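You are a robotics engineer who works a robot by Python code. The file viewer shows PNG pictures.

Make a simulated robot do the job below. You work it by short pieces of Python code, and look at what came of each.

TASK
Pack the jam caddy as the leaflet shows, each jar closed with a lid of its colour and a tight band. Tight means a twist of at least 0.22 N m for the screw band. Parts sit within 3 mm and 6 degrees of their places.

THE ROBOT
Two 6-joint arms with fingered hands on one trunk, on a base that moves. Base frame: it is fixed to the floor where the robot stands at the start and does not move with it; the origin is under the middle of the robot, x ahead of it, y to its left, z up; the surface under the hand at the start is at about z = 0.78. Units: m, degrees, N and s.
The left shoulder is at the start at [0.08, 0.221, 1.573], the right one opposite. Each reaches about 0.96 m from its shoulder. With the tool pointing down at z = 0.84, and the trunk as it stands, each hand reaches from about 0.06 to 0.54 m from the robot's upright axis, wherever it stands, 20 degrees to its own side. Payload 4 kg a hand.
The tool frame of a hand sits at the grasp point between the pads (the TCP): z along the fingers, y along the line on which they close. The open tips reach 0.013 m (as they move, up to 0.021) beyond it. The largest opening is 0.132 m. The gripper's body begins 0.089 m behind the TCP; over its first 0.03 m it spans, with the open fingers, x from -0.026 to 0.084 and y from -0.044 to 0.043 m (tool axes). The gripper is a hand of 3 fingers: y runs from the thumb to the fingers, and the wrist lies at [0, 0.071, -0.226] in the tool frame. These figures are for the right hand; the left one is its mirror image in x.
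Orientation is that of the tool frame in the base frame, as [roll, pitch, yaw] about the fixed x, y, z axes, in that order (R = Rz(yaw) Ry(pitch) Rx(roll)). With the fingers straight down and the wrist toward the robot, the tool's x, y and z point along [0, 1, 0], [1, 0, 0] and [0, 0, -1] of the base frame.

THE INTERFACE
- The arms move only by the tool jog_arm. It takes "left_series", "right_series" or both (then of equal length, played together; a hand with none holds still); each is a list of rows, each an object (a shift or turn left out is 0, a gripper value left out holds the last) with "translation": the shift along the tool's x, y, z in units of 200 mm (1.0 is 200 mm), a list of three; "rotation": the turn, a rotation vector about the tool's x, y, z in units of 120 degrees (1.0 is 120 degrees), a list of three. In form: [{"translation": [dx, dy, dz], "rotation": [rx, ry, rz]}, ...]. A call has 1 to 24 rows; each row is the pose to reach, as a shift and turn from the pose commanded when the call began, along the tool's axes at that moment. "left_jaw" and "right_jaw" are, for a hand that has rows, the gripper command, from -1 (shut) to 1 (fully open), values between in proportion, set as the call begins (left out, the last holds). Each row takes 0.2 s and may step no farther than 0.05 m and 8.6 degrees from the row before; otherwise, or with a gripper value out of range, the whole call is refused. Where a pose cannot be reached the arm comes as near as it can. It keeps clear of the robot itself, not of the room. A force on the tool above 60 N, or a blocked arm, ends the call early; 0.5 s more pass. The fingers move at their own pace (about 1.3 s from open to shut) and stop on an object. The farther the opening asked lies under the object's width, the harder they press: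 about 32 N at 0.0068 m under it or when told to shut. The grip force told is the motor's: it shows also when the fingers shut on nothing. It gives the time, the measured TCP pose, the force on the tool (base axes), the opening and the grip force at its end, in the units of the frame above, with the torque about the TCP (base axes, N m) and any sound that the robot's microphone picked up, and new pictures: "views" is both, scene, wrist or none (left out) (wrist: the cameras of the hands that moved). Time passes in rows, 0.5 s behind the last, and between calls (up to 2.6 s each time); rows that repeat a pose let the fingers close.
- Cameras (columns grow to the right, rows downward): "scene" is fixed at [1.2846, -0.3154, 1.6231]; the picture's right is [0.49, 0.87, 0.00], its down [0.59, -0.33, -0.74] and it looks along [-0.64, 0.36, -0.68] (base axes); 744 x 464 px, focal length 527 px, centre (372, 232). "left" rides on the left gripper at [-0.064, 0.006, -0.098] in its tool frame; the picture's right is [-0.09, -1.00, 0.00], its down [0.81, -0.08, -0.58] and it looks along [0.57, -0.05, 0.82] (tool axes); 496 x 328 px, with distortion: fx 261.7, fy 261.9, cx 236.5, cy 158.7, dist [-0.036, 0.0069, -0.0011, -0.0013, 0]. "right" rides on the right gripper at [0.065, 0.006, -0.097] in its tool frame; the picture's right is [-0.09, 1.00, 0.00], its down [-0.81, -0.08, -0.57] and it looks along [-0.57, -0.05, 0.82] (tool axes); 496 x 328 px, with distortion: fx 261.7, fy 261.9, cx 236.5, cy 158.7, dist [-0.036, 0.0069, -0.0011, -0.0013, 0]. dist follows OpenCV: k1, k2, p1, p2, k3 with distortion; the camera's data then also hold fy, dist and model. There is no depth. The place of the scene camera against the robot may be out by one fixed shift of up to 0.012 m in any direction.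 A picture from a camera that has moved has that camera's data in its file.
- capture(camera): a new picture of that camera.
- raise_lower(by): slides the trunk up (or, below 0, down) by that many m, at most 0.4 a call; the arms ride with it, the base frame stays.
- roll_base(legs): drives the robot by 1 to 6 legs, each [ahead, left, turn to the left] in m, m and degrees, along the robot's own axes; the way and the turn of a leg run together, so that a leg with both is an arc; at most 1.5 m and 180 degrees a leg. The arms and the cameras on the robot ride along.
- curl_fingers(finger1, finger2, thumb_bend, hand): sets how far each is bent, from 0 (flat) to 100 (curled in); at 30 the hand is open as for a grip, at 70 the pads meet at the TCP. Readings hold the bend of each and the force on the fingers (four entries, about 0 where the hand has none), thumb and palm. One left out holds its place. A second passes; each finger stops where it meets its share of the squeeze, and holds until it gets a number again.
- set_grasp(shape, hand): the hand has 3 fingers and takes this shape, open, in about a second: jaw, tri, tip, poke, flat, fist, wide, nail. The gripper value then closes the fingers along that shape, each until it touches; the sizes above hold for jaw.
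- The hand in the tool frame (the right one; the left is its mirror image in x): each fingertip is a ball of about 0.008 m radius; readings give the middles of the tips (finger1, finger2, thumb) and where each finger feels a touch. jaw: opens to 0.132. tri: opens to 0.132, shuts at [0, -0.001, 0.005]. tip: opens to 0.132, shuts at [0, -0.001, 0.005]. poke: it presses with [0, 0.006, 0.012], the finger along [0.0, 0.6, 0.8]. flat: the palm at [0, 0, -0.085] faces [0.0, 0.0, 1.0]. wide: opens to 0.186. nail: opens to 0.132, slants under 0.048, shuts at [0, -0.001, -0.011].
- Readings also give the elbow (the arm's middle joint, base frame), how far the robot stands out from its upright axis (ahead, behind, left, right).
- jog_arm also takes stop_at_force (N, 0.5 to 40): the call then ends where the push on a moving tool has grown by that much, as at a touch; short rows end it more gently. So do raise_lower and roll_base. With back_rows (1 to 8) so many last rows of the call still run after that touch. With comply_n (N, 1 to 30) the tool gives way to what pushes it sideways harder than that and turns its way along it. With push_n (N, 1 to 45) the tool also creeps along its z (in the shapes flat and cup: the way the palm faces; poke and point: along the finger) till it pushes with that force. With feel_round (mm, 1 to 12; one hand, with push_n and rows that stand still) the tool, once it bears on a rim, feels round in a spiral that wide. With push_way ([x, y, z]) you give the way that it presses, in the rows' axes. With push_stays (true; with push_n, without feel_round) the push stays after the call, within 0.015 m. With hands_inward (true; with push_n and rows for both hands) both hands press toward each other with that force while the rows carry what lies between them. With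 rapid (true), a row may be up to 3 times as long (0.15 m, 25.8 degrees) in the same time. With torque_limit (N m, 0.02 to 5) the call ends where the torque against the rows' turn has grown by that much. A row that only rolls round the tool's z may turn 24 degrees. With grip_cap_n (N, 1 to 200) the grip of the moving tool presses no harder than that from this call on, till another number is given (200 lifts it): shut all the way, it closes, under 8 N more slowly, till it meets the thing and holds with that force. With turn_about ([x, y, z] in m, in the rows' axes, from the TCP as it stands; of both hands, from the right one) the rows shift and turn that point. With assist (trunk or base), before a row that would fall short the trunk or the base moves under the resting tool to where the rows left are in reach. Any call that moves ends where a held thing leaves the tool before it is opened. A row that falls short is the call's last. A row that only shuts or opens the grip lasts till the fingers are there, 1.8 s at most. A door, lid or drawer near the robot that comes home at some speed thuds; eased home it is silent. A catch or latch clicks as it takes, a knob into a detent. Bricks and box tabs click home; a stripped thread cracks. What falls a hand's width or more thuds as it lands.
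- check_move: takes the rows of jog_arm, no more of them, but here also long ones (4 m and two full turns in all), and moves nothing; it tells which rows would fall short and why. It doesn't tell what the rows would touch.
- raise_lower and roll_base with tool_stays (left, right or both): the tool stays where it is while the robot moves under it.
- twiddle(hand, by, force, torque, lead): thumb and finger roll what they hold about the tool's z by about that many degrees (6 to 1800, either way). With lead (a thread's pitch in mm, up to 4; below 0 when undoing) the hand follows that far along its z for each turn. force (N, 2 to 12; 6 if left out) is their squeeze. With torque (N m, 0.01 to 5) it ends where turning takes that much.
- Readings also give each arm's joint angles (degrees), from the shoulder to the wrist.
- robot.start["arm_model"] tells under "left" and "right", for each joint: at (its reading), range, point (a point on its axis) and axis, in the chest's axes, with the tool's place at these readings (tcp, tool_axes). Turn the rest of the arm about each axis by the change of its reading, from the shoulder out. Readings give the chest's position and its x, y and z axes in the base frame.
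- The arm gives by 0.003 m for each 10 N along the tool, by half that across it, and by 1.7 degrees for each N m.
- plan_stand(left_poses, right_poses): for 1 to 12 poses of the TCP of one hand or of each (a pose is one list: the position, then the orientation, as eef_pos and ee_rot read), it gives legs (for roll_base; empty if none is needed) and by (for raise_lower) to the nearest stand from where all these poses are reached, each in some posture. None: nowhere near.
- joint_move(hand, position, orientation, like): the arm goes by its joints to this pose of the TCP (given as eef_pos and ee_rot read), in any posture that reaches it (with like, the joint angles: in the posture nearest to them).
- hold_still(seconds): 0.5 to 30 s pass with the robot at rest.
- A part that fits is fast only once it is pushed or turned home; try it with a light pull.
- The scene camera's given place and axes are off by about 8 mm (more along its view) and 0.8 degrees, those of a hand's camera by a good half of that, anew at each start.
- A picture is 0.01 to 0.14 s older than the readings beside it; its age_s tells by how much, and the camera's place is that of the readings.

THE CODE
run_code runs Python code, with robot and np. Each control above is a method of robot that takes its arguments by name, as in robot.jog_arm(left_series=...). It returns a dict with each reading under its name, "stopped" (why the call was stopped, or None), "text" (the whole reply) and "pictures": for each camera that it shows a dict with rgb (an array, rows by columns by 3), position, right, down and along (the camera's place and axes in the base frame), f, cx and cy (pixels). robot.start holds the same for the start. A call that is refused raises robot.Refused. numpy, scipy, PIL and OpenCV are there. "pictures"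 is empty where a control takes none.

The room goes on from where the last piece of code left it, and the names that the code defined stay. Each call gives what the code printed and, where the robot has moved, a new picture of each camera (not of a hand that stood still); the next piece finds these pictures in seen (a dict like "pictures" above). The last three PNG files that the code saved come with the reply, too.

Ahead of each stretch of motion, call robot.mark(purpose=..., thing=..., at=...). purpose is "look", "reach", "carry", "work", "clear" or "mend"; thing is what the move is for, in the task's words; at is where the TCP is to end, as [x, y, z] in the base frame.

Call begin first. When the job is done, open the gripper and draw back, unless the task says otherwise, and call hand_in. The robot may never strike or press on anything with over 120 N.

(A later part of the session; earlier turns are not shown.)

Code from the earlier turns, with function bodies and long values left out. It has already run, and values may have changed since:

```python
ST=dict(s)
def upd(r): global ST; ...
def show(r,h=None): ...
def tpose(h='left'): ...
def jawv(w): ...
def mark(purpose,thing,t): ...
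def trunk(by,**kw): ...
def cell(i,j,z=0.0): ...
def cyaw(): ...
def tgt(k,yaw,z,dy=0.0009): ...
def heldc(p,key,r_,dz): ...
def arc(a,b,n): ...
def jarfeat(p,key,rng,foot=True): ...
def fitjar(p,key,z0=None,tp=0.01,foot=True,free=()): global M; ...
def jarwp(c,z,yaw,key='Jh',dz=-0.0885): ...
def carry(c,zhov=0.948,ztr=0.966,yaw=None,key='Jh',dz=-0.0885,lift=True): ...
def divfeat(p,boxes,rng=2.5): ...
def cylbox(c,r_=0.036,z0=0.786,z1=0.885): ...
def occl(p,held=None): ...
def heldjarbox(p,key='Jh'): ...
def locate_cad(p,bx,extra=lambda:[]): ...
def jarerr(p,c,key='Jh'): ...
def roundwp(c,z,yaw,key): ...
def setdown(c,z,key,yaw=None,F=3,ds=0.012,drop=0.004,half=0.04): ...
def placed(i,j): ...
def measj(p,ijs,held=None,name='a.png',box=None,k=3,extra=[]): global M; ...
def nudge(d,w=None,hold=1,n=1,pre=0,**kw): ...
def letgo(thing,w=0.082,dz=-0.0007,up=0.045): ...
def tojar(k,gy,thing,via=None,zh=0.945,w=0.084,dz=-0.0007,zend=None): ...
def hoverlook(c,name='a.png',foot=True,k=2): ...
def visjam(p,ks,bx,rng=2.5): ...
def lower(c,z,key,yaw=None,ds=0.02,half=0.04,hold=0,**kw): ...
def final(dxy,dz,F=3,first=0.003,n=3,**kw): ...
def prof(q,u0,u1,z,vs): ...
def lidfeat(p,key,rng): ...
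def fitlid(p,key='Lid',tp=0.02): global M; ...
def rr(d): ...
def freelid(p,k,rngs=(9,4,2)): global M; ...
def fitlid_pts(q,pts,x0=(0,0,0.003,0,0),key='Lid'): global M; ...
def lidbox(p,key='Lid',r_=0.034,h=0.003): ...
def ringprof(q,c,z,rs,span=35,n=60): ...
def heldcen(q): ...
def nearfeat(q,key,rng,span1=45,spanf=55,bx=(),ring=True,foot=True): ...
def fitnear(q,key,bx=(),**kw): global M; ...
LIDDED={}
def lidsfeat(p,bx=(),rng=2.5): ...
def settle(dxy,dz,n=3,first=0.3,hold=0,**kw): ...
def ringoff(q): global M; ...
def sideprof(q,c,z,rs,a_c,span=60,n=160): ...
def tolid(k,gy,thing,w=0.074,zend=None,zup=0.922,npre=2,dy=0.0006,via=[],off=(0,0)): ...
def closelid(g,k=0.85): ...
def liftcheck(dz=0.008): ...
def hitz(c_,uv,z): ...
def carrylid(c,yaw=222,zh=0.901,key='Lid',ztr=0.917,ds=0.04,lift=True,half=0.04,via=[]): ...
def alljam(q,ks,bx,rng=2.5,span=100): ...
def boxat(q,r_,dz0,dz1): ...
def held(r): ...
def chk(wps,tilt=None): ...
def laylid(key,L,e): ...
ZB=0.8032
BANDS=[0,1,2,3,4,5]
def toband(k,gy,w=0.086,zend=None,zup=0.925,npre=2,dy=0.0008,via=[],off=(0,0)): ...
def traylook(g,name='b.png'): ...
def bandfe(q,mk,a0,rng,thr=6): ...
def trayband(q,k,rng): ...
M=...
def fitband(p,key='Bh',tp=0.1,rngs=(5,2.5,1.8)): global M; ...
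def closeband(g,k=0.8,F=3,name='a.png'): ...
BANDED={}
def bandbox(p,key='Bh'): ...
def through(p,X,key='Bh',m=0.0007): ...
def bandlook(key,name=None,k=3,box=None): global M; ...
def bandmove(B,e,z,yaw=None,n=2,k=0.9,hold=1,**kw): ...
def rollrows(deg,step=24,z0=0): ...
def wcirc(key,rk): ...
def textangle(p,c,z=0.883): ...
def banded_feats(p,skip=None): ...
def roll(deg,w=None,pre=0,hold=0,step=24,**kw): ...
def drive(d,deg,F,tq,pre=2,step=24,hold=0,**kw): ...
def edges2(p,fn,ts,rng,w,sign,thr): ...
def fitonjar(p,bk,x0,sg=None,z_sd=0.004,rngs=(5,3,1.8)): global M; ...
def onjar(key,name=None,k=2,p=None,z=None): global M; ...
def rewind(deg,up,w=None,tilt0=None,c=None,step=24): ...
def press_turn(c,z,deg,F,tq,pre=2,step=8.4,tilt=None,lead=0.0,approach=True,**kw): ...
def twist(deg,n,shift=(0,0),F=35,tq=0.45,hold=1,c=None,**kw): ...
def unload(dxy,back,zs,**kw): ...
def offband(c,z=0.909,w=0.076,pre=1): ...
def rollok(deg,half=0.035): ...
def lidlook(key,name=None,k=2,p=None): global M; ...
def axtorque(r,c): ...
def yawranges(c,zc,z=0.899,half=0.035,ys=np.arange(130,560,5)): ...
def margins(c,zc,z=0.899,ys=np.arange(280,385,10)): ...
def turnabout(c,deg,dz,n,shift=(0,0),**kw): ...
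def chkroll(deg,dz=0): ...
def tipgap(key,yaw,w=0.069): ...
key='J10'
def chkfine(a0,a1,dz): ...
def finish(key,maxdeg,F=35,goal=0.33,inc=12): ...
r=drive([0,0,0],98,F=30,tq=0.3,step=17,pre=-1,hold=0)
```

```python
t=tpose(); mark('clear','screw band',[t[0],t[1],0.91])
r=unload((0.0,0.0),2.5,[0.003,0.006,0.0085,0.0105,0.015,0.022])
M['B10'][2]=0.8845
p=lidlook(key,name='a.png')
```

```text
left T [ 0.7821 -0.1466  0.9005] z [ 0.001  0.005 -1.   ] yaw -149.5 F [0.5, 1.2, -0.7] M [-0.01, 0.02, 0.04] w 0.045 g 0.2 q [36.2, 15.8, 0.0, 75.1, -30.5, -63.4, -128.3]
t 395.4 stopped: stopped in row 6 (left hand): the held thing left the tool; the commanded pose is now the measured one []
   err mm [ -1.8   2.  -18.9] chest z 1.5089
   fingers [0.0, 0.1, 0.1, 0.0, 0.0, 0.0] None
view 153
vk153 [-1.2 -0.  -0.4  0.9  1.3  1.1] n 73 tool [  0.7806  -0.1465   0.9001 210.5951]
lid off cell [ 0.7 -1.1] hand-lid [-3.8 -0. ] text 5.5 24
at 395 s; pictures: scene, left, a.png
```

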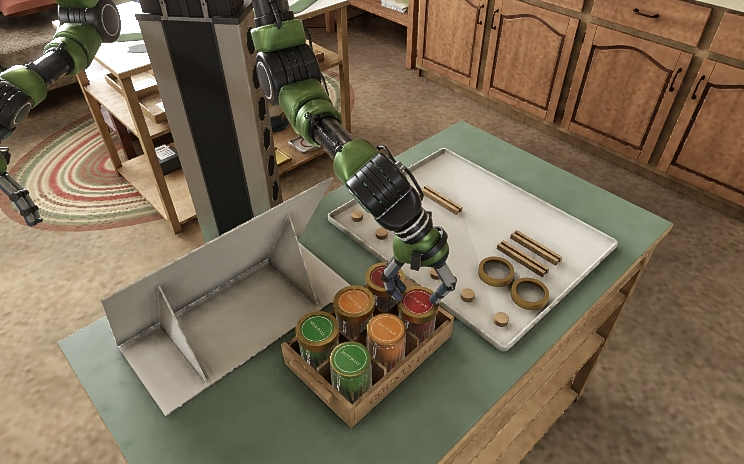

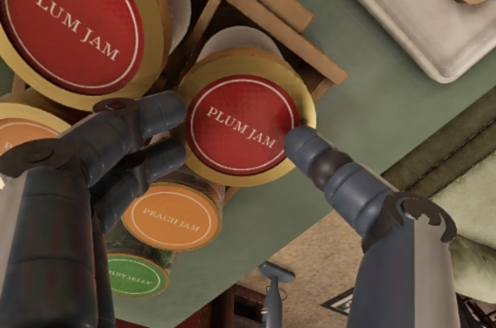

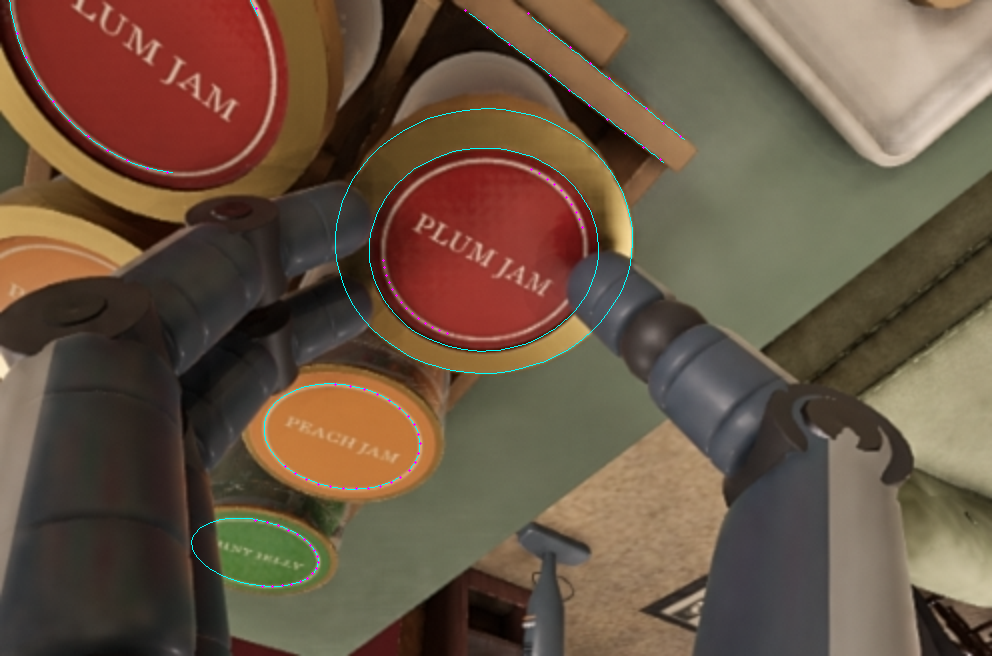

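```python
BANDED['J10']='B10'
ys=np.arange(280,425,8)
print('ref'); margins(cell(1,0),1.5106,z=0.890,ys=ys); margins(cell(1,0),1.5106,z=0.9089,ys=ys); margins(cell(0,2),1.5327,z=0.909,ys=ys)
for ij,zs in (((1,1),(1.485,1.48,1.475,1.47,1.465)),((1,2),(1.445,1.44,1.435,1.43,1.425))):
    for zc in zs:
        print(ij); margins(cell(*ij),zc,z=0.896,ys=ys); margins(cell(*ij),zc,z=0.907,ys=ys)
```

```text
ref
1.5106 stretch 0.7244 jm 9.7 col 0.161 stand 0.072 elbow>=13 q6 -105..-97
1.5106 stretch 0.7142 jm 2.2 col 0.160 stand 0.073 elbow>=28 q6 -113..-101
1.5327 stretch 0.7097 jm 2.2 col 0.152 stand 0.061 elbow>=32 q6 -113..-90
(1, 1)
1.485 stretch 0.7258 jm 7.5 col 0.163 stand 0.058 elbow>=13 q6 -107..-96
1.485 stretch 0.7203 jm 3.5 col 0.162 stand 0.060 elbow>=17 q6 -112..-98
(1, 1)
1.48 stretch 0.7233 jm 5.6 col 0.162 stand 0.054 elbow>=13 q6 -109..-97
1.48 stretch 0.7179 jm 1.6 col 0.162 stand 0.056 elbow>=23 q6 -113..-99
(1, 1)
1.475 stretch 0.7208 jm 3.8 col 0.162 stand 0.050 elbow>=15 q6 -111..-98
1.475 stretch 0.7155 jm -0.2 col 0.162 stand 0.052 elbow>=26 q6 -115..-99
(1, 1)
1.47 stretch 0.7184 jm 2.0 col 0.162 stand 0.046 elbow>=22 q6 -113..-98
1.47 stretch 0.7131 jm -2.0 col 0.162 stand 0.048 elbow>=29 q6 -117..-100
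(1, 1)
1.465 stretch 0.7159 jm 0.2 col 0.162 stand 0.042 elbow>=26 q6 -115..-99
1.465 stretch 0.7107 jm -3.6 col 0.162 stand 0.044 elbow>=32 q6 -119..-101
(1, 2)
1.445 stretch 0.7352 jm 4.5 col 0.167 stand 0.038 elbow>=13 q6 -111..-94
1.445 stretch 0.7304 jm 3.7 col 0.166 stand 0.039 elbow>=13 q6 -111..-96
(1, 2)
1.44 stretch 0.7330 jm 4.1 col 0.166 stand 0.033 elbow>=13 q6 -111..-95
1.44 stretch 0.7283 jm 3.3 col 0.166 stand 0.034 elbow>=13 q6 -112..-97
(1, 2)
1.435 stretch 0.7308 jm 3.8 col 0.166 stand 0.029 elbow>=13 q6 -111..-96
1.435 stretch 0.7262 jm 2.4 col 0.166 stand 0.030 elbow>=13 q6 -113..-97
(1, 2)
1.43 stretch 0.7287 jm 3.4 col 0.166 stand 0.024 elbow>=13 q6 -112..-97
1.43 stretch 0.7241 jm 0.7 col 0.166 stand 0.026 elbow>=13 q6 -114..-98
(1, 2)
1.425 stretch 0.7266 jm 2.6 col 0.166 stand 0.020 elbow>=13 q6 -112..-97
1.425 stretch 0.7221 jm -0.9 col 0.166 stand 0.021 elbow>=13 q6 -116..-99
at 395 s; pictures: none, as the robot has not moved
```

```python
dz=ST['chest position'][2]-1.4795
r,g=toband(4,235,zend=ZB+0.0015+dz,npre=0)
p=traylook(g)
```

```text
audit n=9 stretch 0.683 jointmargin 42 bend>=50 stand 0.052 column 0.144 jump 8 ok
left T [0.7927 0.093  0.8337] z [ 0.006  0.002 -1.   ] yaw -125.3 F [-0.5, 0.4, -0.3] M [-0.01, 0.02, 0.03] w 0.0861 g 0.0 q [61.5, 24.1, 0.0, 51.2, -35.6, -49.5, -119.1]
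t 397.9 stopped: None []
   err mm [ 0.9  1.8 -0.4] chest z 1.5099
view 154
rms 0.68 n 78 it 3
vk154 [ 0.7 -0.8  0.1 -0.  -0.7  0.4] tool [  0.7934   0.0913   0.8325 234.7746]
rms 0.63 n 72 it 1
vk154 [ 0.6 -0.7  0.2 -0.1 -0.6  0. ] tool [  0.7934   0.0915   0.8326 234.7534]
to go mm [ -1.6  -0.2 -29.4] tips z [0.8274 0.8278 0.8294]
at 398 s; pictures: scene, left, b.png
```

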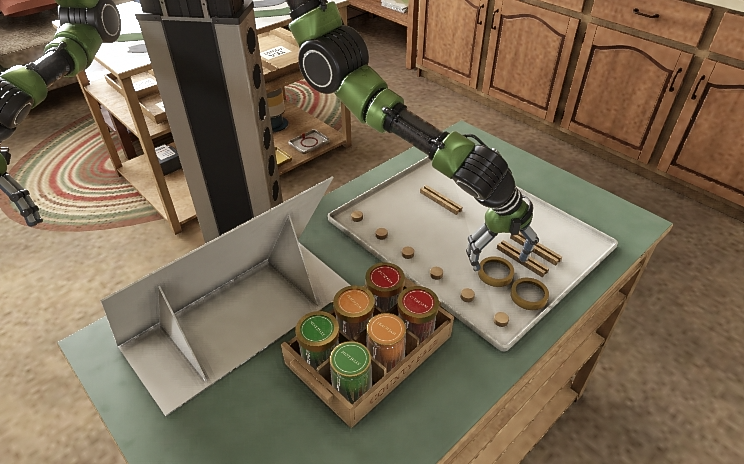

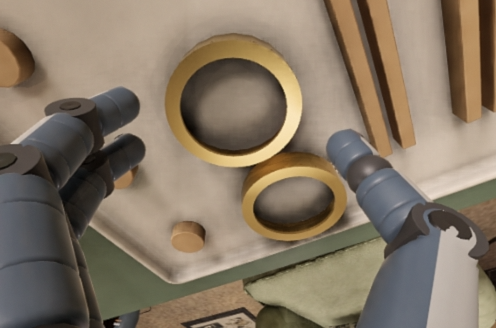

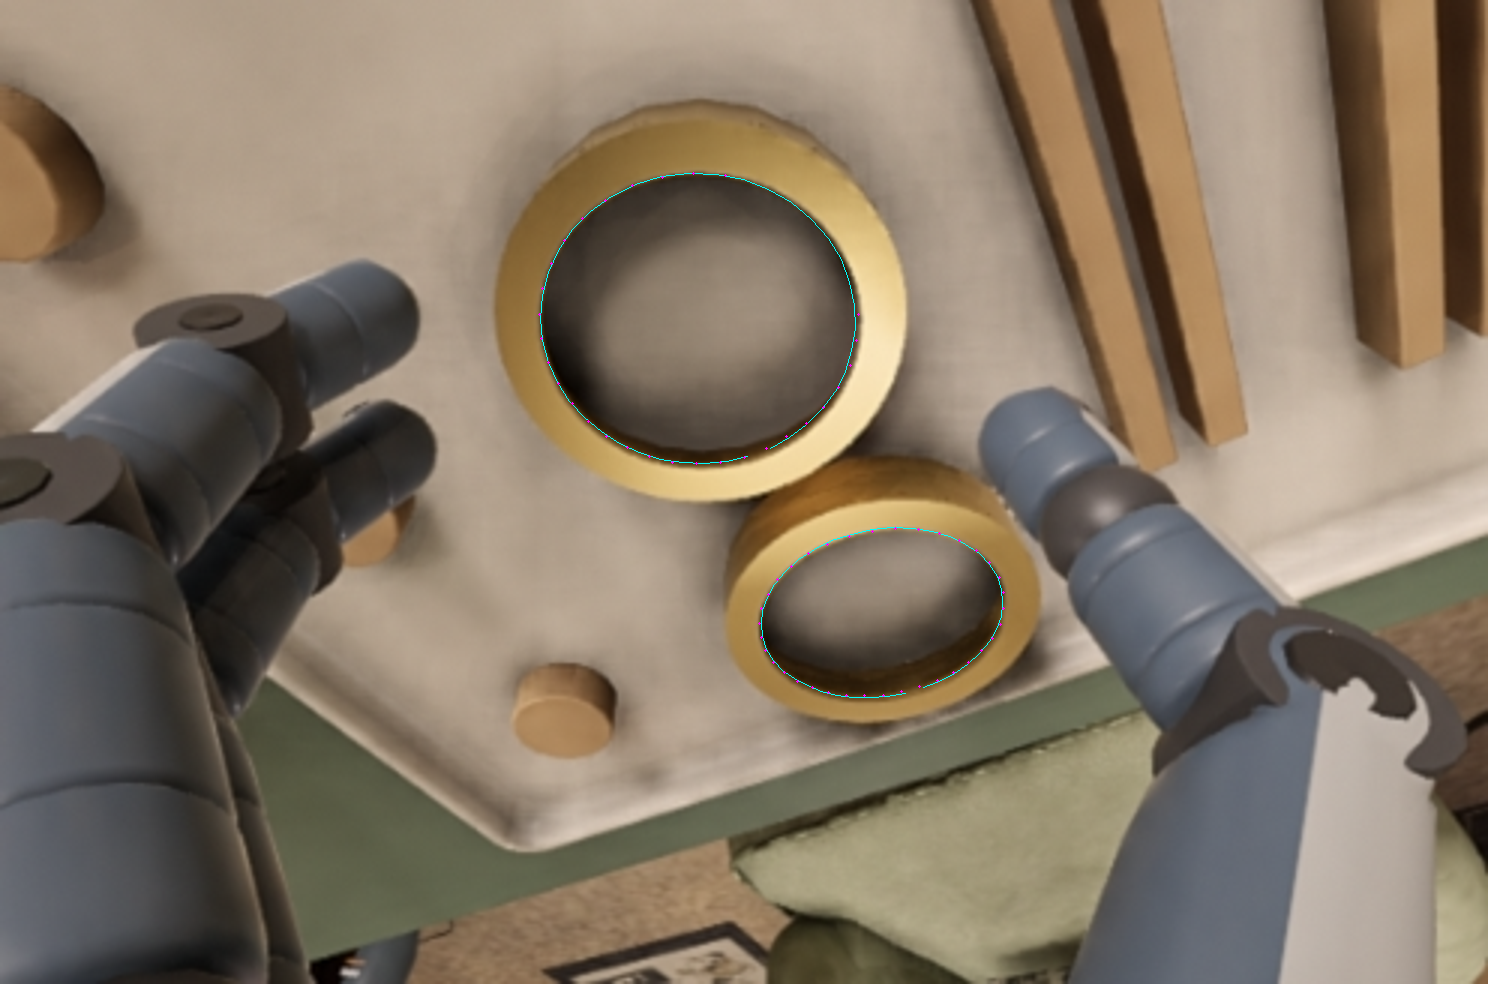

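```python
r=trunk(-0.0305)
p=traylook(g,name=None)
assert np.abs(np.array(g[:3])-tpose()[:3]).max()<0.003
r,p=closeband(g,k=0.6); print(M['Bh'])
```

```text
left T [0.7929 0.0921 0.8014] z [ 0.005  0.001 -1.   ] yaw -125.2 F [-0.4, -0.6, -0.4] M [-0.01, 0.01, 0.0] w 0.0861 g 0.1 q [61.5, 24.2, 0.0, 51.0, -35.7, -49.4, -118.9]
t 399.1 stopped: None []
   chest z 1.4785
view 155
rms 0.88 n 74 it 4
vk155 [ 0.5 -1.   0.3 -0.1 -1.   0.7] tool [  0.7932   0.0909   0.802  234.8596]
rms 0.83 n 63 it 2
vk155 [ 0.3 -0.8  0.5 -0.1 -0.8  0.2] tool [  0.7932   0.0911   0.8022 234.8275]
to go mm [-1.4  0.1  1. ] tips z [0.7971 0.7976 0.799 ]
left T [0.7924 0.0925 0.8019] z [ 0.006  0.002 -1.   ] yaw -125.2 F [0.1, 0.4, 0.0] M [0.0, 0.03, 0.0] w 0.0692 g 2.5 q [61.5, 24.0, 0.0, 51.4, -35.6, -49.6, -119.2]
t 400.7 stopped: None []
   err mm [ 0.1  1.3 -0.9] chest z 1.4785
[1.1, 1.2, 0.1, 0.1, 2.2, 0.0] [[-0.0109, 0.036, 0.006], [0.0104, 0.0358, 0.0047], [-0.0004, -0.0366, 0.0038]]
view 156
Bh [-0.6 -1.1  0.3] [-0.07  0.22] [36, 26] sd [0.06 0.03 0.12] [0.14 0.15]
[-0.0006 -0.0011  0.0003 -0.0012  0.0038]
at 401 s; pictures: scene, right, left, a.png
```

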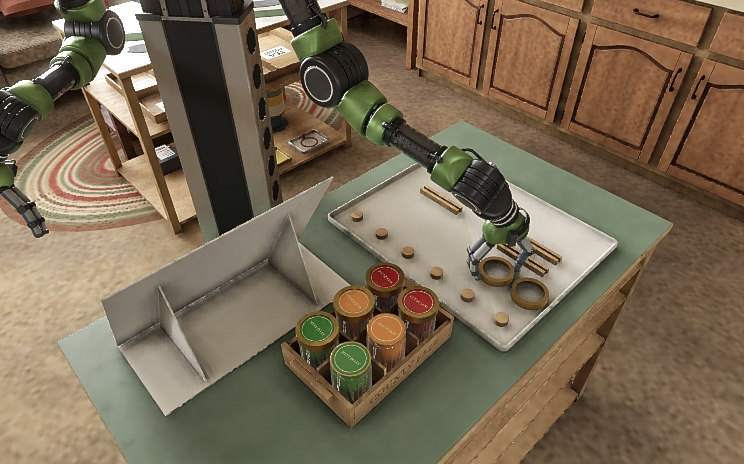

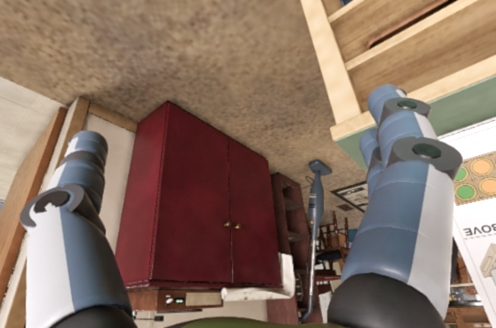

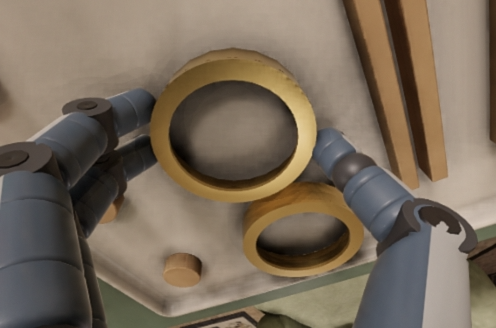

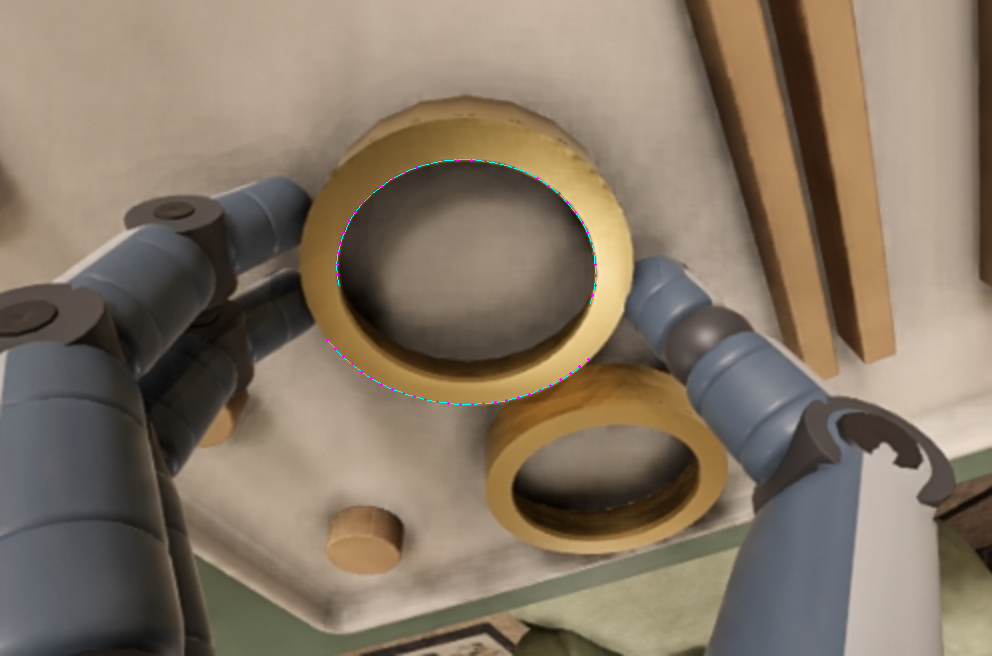

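```python
BANDS.remove(4); key='J11'; cj=(M[key][:2]+M[LIDDED[key]][:2])/2
print([(y,float(tipgap(key,y)),float(tipgap(key,y,0.076))) for y in range(218,244,2)])
mark('carry','screw band',[cj[0],cj[1],0.891])
r=carrylid(cj,yaw=234,zh=0.904,key='Bh',ztr=0.92,ds=0.044,half=0.045)
p,B,e=bandlook(key,name='a.png',k=2)
```

```text
[(218, -0.9, -2.7), (220, 0.1, -1.4), (222, 1.2, -0.1), (224, 2.4, 1.2), (226, 3.7, 2.6), (228, 4.9, 4.1), (230, 6.3, 5.4), (232, 5.5, 4.0), (234, 4.4, 2.7), (236, 3.4, 1.5), (238, 2.4, 0.4), (240, 1.6, -0.7), (242, 0.8, -1.6)]
audit n=12 stretch 0.676 jointmargin 31 bend>=51 stand 0.043 column 0.146 jump 9 ok
left T [ 0.788  -0.2273  0.9056] z [ 0.002 -0.01  -1.   ] yaw -125.6 F [-0.2, -0.7, -0.2] M [-0.01, -0.04, 0.01] w 0.0693 g 2.6 q [26.6, 25.6, 0.0, 66.7, -38.7, -83.8, -100.5]
t 404.2 stopped: None []
   err mm [ 0.1 -0.   1.9] chest z 1.478
view 157
Bh [-0.4 -0.9  0.2] [-0.23  0.19] [34, 26] sd [0.07 0.04 0.14] [0.15 0.17]
vk157 [ 0.  -0.4  0.3  0.2 -0.1 -0.6] n 57 tool [  0.7886  -0.228    0.9058 234.356 ]
tmp moved [ 0.4 -0.6] sd [0.13 0.15] [24]
band top [ 0.7877 -0.2285  0.906 ] tilt [0.2  0.59] | bottom-lid [ 0.4 -0.4] bottom-jar [ 0.5 -0.5] lid moved [0.1 0.1] 42 jar off cell [ 0.4 -0.1]
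at 404 s; pictures: scene, left, a.png
```

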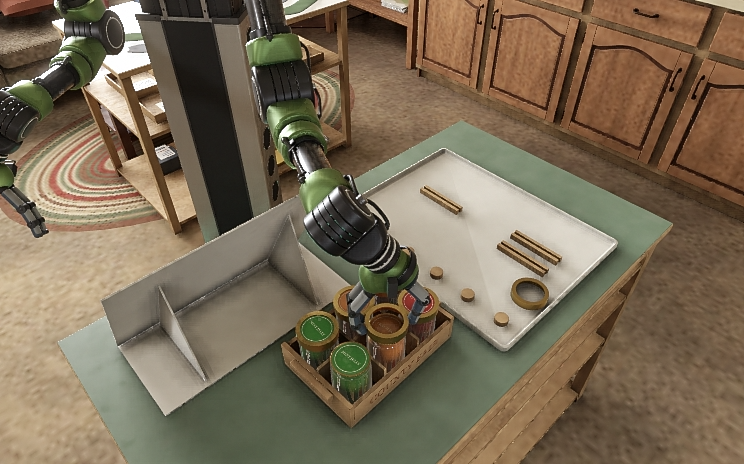

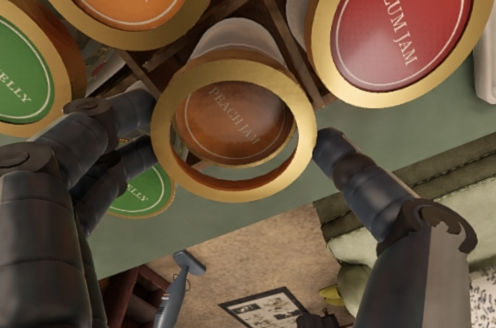

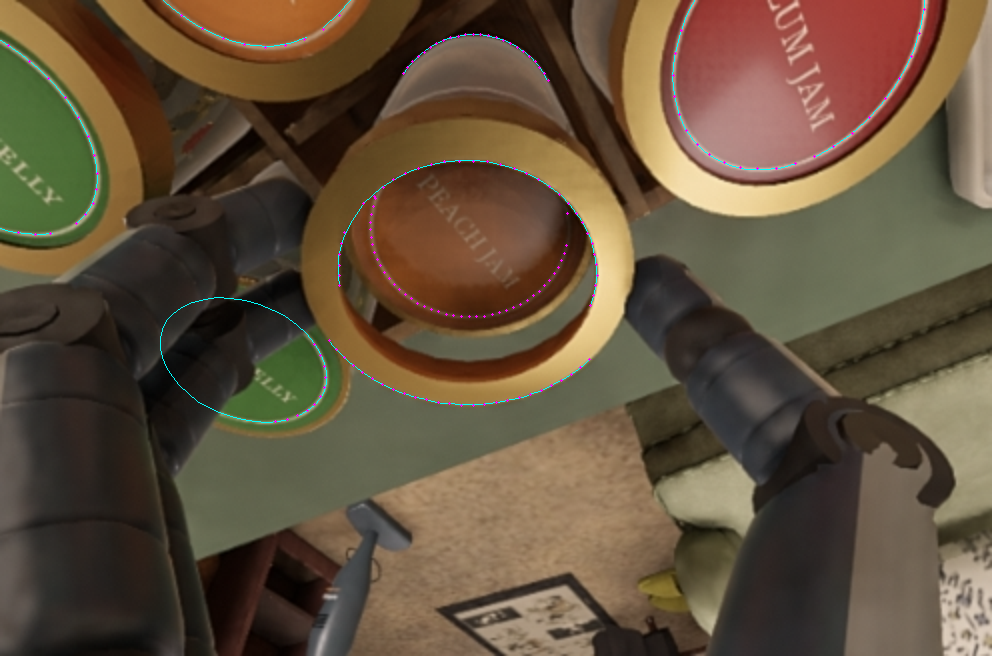

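```python
r=bandmove(B,e,0.9003,yaw=236,k=1.0)
p,B,e=bandlook(key)
```

```text
audit n=2 stretch 0.650 jointmargin 31 bend>=83 stand 0.042 column 0.156 jump 1 ok
left T [ 0.7881 -0.2255  0.8999] z [ 0.003  0.004 -1.   ] yaw -124.5 F [-0.8, -1.0, 0.6] M [-0.02, -0.01, -0.02] w 0.0693 g 3.3 q [26.4, 26.1, 0.0, 64.9, -39.7, -83.8, -98.8]
t 405.2 stopped: None []
   err mm [ 0.1  2.1 -0.2] chest z 1.478
view 158
Bh [-0.4 -0.9  0.3] [-0.2   0.26] [36, 26] sd [0.06 0.03 0.14] [0.14 0.16]
vk158 [ 0.3 -0.7  0.3  0.1  0.  -0.2] n 56 tool [  0.7884  -0.2265   0.9003 235.5037]
tmp moved [ 0.6 -0.5] sd [0.14 0.16] [24]
band top [ 0.7875 -0.227   0.9007] tilt [ 0.2  -0.28] | bottom-lid [0.2 1.3] bottom-jar [0.1 1.1] lid moved [ 0. -0.] 34 jar off cell [ 0.6 -0. ]
at 405 s; pictures: scene, left
```

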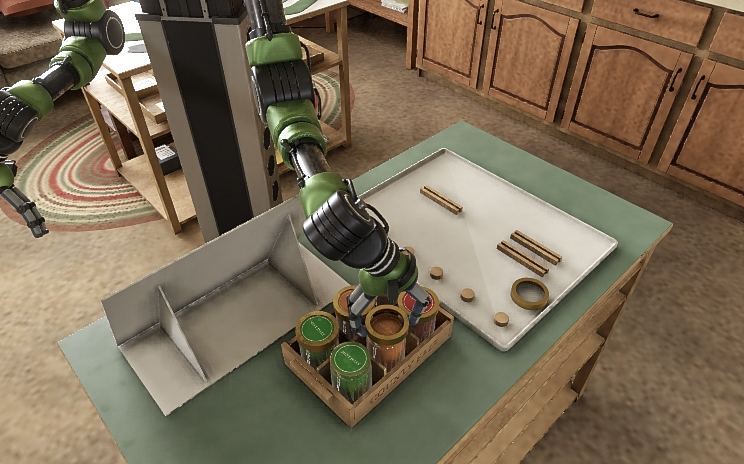

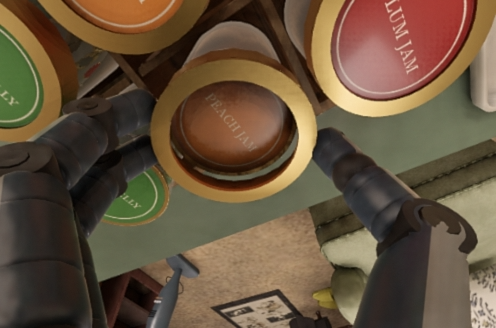

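```python
r=nudge([-0.0002,-0.0011,-0.001],hold=1)
p,B,e=bandlook(key)
if np.linalg.norm(e)<0.0008:
    r=nudge([-0.0006-0.7*e[0],-0.7*e[1],-0.014],n=7,hold=0,stop_at_force=2); print(r['left_finger forces'])
    p,B,e=bandlook(key,name='a.png',k=2)
```

```text
left T [ 0.789  -0.2281  0.8992] z [ 0.003  0.004 -1.   ] yaw -124.5 F [0.3, 0.6, 0.3] M [-0.01, -0.03, 0.01] w 0.0693 g 2.7 q [26.3, 26.3, 0.0, 64.5, -39.7, -83.7, -98.6]
t 405.6 stopped: None []
   err mm [ 0.8 -0.6 -0.1] chest z 1.478
view 159
Bh [-0.5 -1.   0.4] [-0.18  0.28] [36, 26] sd [0.06 0.03 0.13] [0.14 0.16]
vk159 [-0.1  0.2  0.2  0.3  0.1  0.1] n 56 tool [  0.7888  -0.2276   0.8993 235.4732]
tmp moved [ 0.6 -0.6] sd [0.13 0.16] [24]
band top [ 0.7879 -0.2282  0.8997] tilt [ 0.2  -0.27] | bottom-lid [0.6 0.2] bottom-jar [0.5 0.1] lid moved [ 0. -0.] 41 jar off cell [ 0.6 -0.1]
left T [ 0.788  -0.2277  0.8903] z [ 0.001  0.004 -1.   ] yaw -124.5 F [-1.1, -0.7, 0.7] M [-0.04, 0.04, -0.01] w 0.0692 g 3.0 q [26.3, 26.4, 0.0, 62.8, -39.8, -82.5, -97.6]
t 407.5 stopped: stopped in row 7 (left hand): the force on the tool changed by as much as was asked; the commanded pose now lies on the row's line, as far along as the tool got []
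   err mm [0.1 0.1 5. ] chest z 1.4779
[1.4, 1.4, 0.0, 0.0, 2.3, 0.0]
view 160
Bh [-0.9 -1.   0.6] [-0.31 -0.01] [36, 26] sd [0.06 0.03 0.13] [0.14 0.16]
vk160 [ 0.   0.4  0.3  0.6 -0.1 -0.3] n 51 tool [  0.788   -0.2276   0.8903 235.4609]
tmp moved [ 0.7 -0.4] sd [0.15 0.16] [24]
band top [ 0.7868 -0.2278  0.8909] tilt [ 0.13 -0.01] | bottom-lid [-0.5  0.3] bottom-jar [-0.8  0.1] lid moved [-0.   0.1] 72 jar off cell [0.7 0.1]
at 407 s; pictures: scene, left, a.png
```

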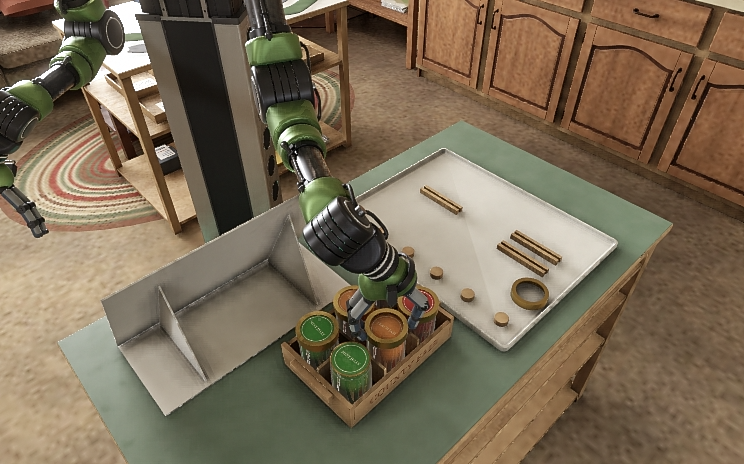

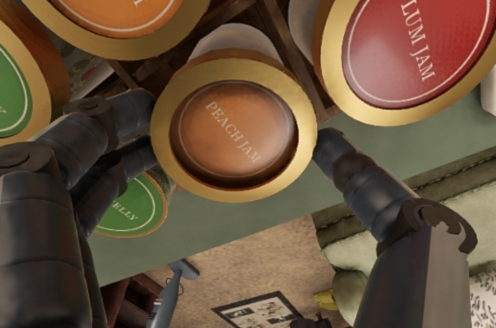

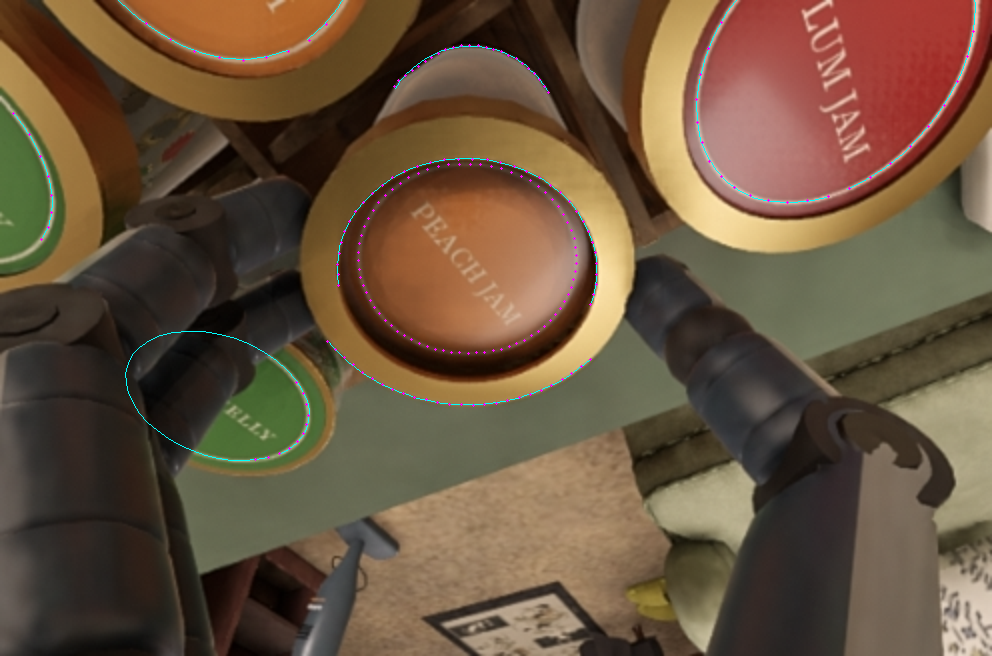

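```python
mark('work','screw band',tpose())
r=turnabout(M[LIDDED[key]],9,-0.001,2,hold=1); print(r['left_finger forces'])
p,B,e=bandlook(key); print(textangle(p,M[LIDDED[key]]))
assert abs(B[2]-0.8908)<0.0012
c=M[LIDDED[key]][:2].copy(); M['B11']=np.array([c[0],c[1],0.8906,0,0])
r=offband(c,z=0.9082,pre=2)
for dz_ in (-0.001,0,0.006,0.010,0.013,0.016): print(dz_,end=' '); chkfine(-60,-180,dz_)
chkroll(-278); rollok(-278)
p=lidlook(key,name='a.png')
```

```text
audit n=2 stretch 0.652 jointmargin 35 bend>=77 stand 0.038 column 0.155 jump 4 ok
left T [ 0.7881 -0.2277  0.8901] z [ 0.007  0.005 -1.   ] yaw -133.1 F [-0.9, -0.6, 0.8] M [-0.01, -0.02, 0.05] w 0.0691 g 2.9 q [26.5, 24.3, 0.0, 66.0, -38.7, -77.6, -105.2]
t 408.5 stopped: None []
   err mm [-0.  -0.   0.8] chest z 1.478
[1.5, 1.6, 0.0, 0.0, 2.2, 0.1]
view 161
Bh [-0.7 -1.   0.7] [-0.54  0.02] [36, 26] sd [0.06 0.03 0.13] [0.14 0.15]
vk161 [-0.3 -0.3  0.4  0.7  0.4 -0.1] n 47 tool [  0.7881  -0.2276   0.89   226.9188]
tmp moved [ 0.6 -0.6] sd [0.12 0.14] [24]
band top [ 0.7869 -0.2278  0.8907] tilt [-0.02  0.06] | bottom-lid [-0.4  0.3] bottom-jar [-0.5  0.4] lid moved [0.1 0. ] 72 jar off cell [ 0.6 -0.2]
6.71308239392539
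left T [ 0.7873 -0.2293  0.9074] z [ 0.001 -0.001 -1.   ] yaw -133.1 F [0.5, -0.2, -0.3] M [0.03, 0.01, -0.01] w 0.076 g 0.0 q [26.6, 24.0, 0.0, 69.4, -37.9, -80.1, -107.3]
t 410.3 stopped: None []
   err mm [-0.1 -1.2 -0.8] chest z 1.478
-0.001 every row is in reach
0 every row is in reach
0.006 every row is in reach
0.01 left hand would fall short: row 12 (row 12: the arm is stretched; short by 0.001 m and 5.0 degrees; another posture of the arm reaches the last pose; with assist the robot looks for a place from which the rows are in reach)
0.013 left hand would fall short: row 10, 11, 12, 13 (row 10: the arm is stretched; short by 0.002 m and 5.0 degrees; another posture of the arm reaches the last pose; with assist the robot looks for a place from which the rows are in reach)
0.016 left hand would fall short: row 10, 11, 12, 13, 14, 16 (row 10: the arm is stretched; short by 0.003 m and 4.0 degrees; another posture of the arm reaches the last pose; with assist the robot looks for a place from which the rows are in reach)
every row is in reach
left fingertips at the last pose, as now bent (base frame): [[0.781, -0.005, 0.903], [0.772, -0.028, 0.903], [0.863, -0.05, 0.904]]
audit n=35 stretch 0.722 jointmargin 4 bend>=59 stand 0.038 column 0.146 jump 10 NOT OK
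view 162
vk162 [-0.4  0.6 -0.5  0.7  0.2 -0.1] n 55 tool [  0.7873  -0.2286   0.907  226.7954]
lid off cell [ 0.5 -0. ] hand-lid [ 0.  -0.5] text 6.6 47
at 410 s; pictures: scene, left, a.png
```

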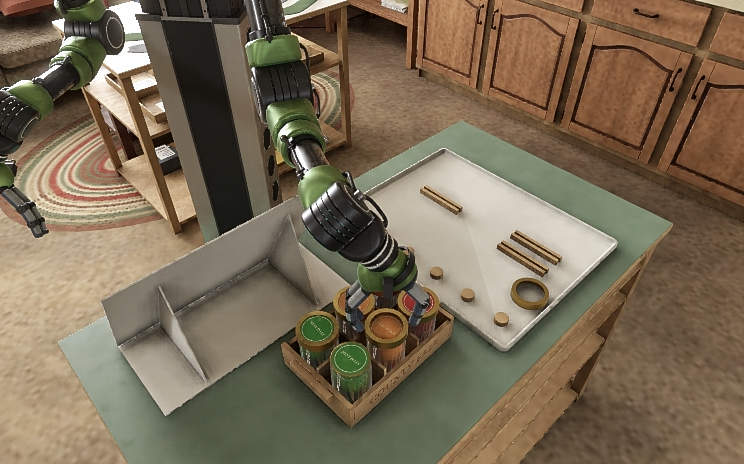

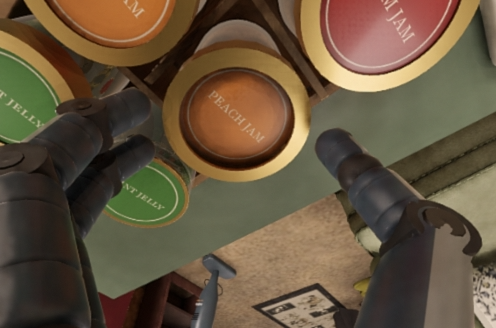

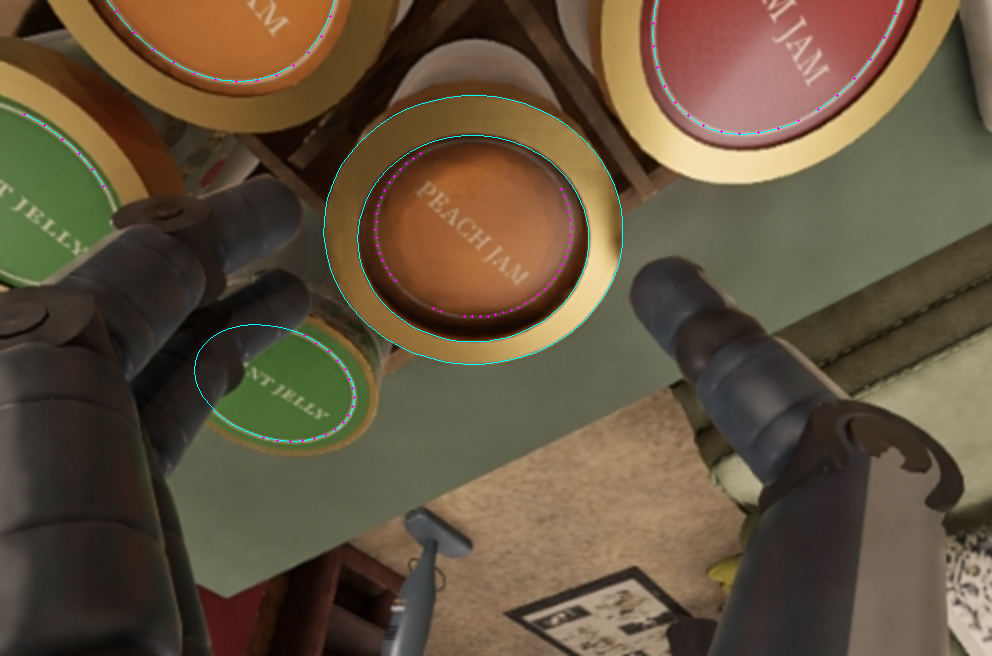

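```python
up=0.002 if chkfine(-60,-180,-0.002) else 0.001
rows=[{'translation':[0,0,-up/0.2],'rotation':[0,0,0]}]+rollrows(-278,18,z0=-up); rows+=[rows[-1]]
r=upd(robot.jog_arm(left_series=rows,left_jaw=jawv(0.045))); show(r,'left'); print(r['left_finger forces'],r['left_fingertips'])
p=lidlook(key,name='a.png')
```

```text
every row is in reach
left T [ 0.7883 -0.2285  0.9096] z [-0.004 -0.006 -1.   ] yaw 144.8 F [-0.6, 0.4, 1.1] M [0.04, -0.01, 0.0] w 0.0447 g 0.1 q [36.2, 17.5, 0.0, 79.4, 16.0, -59.8, 155.5]
t 414.3 stopped: None []
[0.1, 0.0, 0.0, 0.0, 0.0, 0.1] [[-0.012, 0.031, 0.0054], [0.0118, 0.0305, 0.0047], [-0.0004, -0.0313, 0.0038]]
view 163
vk163 [-0.8 -0.8  0.1  0.1  0.4  0.5] n 79 tool [  0.787   -0.229    0.9093 144.7738]
lid off cell [ 0.3 -0.1] hand-lid [-0.1 -0.9] text 7.4 23
at 414 s; pictures: scene, left, a.png
```

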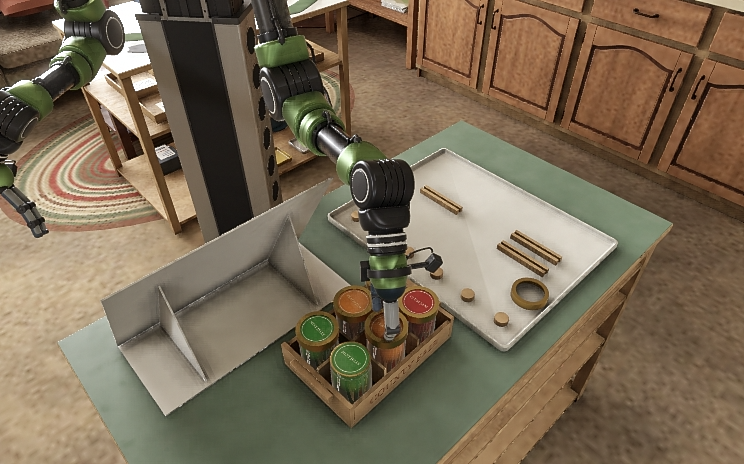

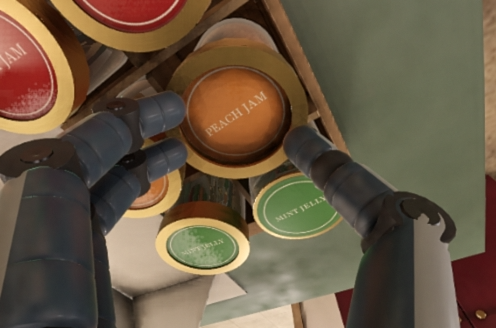

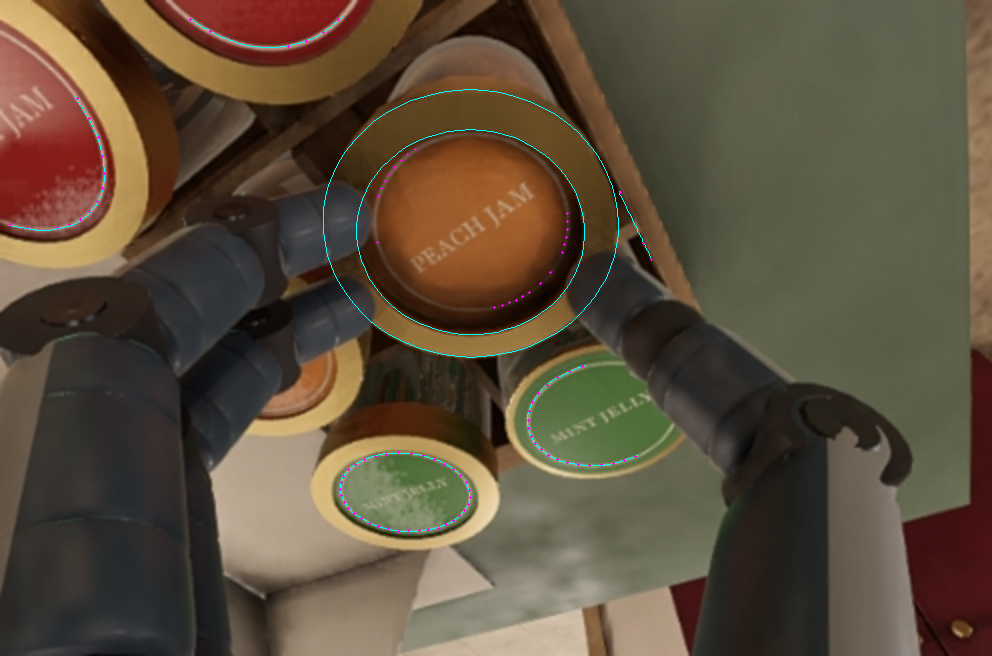

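```python
r=trunk(-0.0045)
ok=chkfine(100,220,0.003)&chkfine(100,220,0.008)
if ok:
    r=drive([0.0,0.0004,-0.001],325,F=13,tq=0.2,hold=1,step=17,pre=1)
    M['B11'][2]=0.8867
    p=lidlook(key,name='a.png')
```

```text
left T [ 0.7875 -0.2286  0.9065] z [-0.002 -0.005 -1.   ] yaw 144.7 F [0.1, 0.1, 0.0] M [0.0, 0.01, -0.02] w 0.0447 g 0.0 q [36.2, 17.5, 0.0, 79.4, 16.0, -59.8, 155.3]
t 415.1 stopped: None []
   chest z 1.4751
every row is in reach
every row is in reach
left T [ 0.7885 -0.2307  0.9007] z [-0.003 -0.002 -1.   ] yaw 179.8 F [-2.9, -2.8, 13.0] M [-0.17, 0.34, 0.06] w 0.0442 g 0.1 q [31.0, 17.8, 0.0, 77.9, -14.0, -58.2, -157.5]
t 420.4 stopped: None []
   fingers [3.1, 7.9, 0.0, 0.1, 1.3, 0.1] [[-0.0121, 0.0315, 0.0141], [0.0104, 0.0308, 0.0157], [-0.0025, -0.0335, 0.0141]] [[-0.012, 0.031, 0.0054], [0.0121, 0.0306, 0.0048], [0.0006, -0.0296, 0.0045]] None
view 164
vk164 [-0.5  0.2 -0.4  0.2  0.7  0.7] n 61 tool [  0.7872  -0.231    0.9002 179.9112]
lid off cell [0.3 0. ] hand-lid [ 0.1 -2.9] text 7.2 50
at 420 s; pictures: scene, right, left, a.png
```

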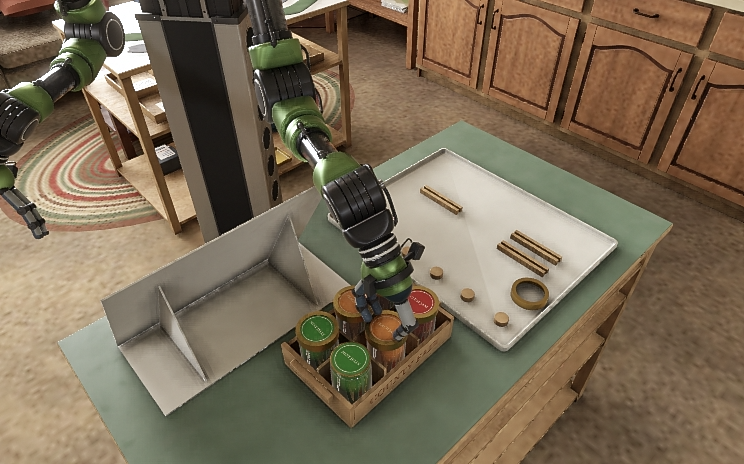

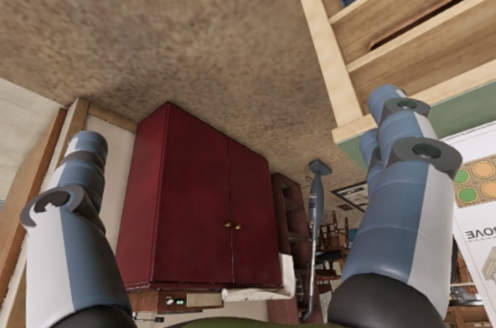

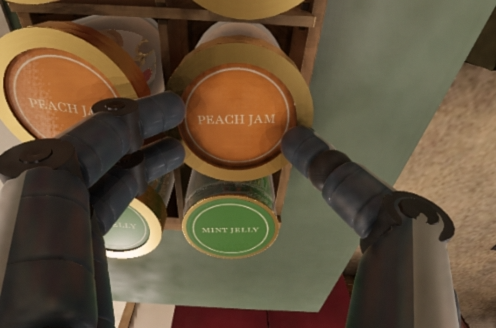

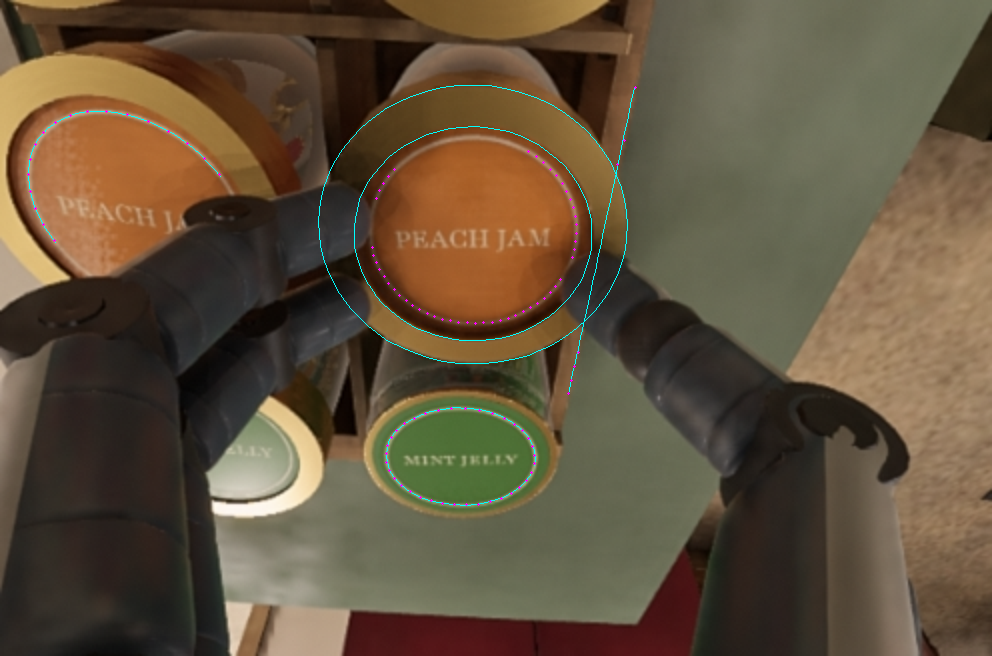

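```python
r=unload((-0.0004,-0.0003),0,[0.005,0.0115])
assert tpose()[2]>0.904 and max(r['left_finger forces'])<0.5 and chkfine(-30,-148,0)
r=roll(-148,hold=1,step=20)
p=lidlook(key,name='a.png')
for dz_ in (0.008,0.011,0.014): chkfine(0,120,dz_)
```

```text
left T [ 0.7867 -0.2281  0.9046] z [-0.  0. -1.] yaw 179.9 F [-0.7, -0.1, -0.3] M [-0.02, -0.02, 0.0] w 0.0438 g 0.1 q [31.0, 17.3, 0.0, 79.6, -14.1, -59.1, -157.9]
t 421.6 stopped: None []
   err mm [-0.1  3.2 -7.1] chest z 1.4752
   fingers [0.0, 0.0, 0.0, 0.0, 0.0, 0.1] None
every row is in reach
left T [ 0.7863 -0.2303  0.9043] z [-0.002 -0.007 -1.   ] yaw -32.2 F [0.6, -0.3, 0.1] M [-0.03, 0.02, 0.02] w 0.0446 g 0.0 q [31.7, 48.1, 0.0, 27.7, -9.4, -114.5, -14.9]
t 424.5 stopped: None []
   fingers [0.0, 0.0, 0.1, 0.0, 0.0, 0.1] None [[-0.0123, 0.0301, 0.0065], [0.0118, 0.031, 0.0064], [0.0002, -0.0322, 0.0037]]
view 165
vk165 [-0.6  0.6  0.6  0.5  0.5  0.3] n 71 tool [  0.7867  -0.2293   0.9046 327.7428]
lid off cell [ 0.5 -0.3] hand-lid [-0.6 -0.9] text 6.1 32
every row is in reach
every row is in reach
every row is in reach
at 425 s; pictures: scene, left, a.png
```

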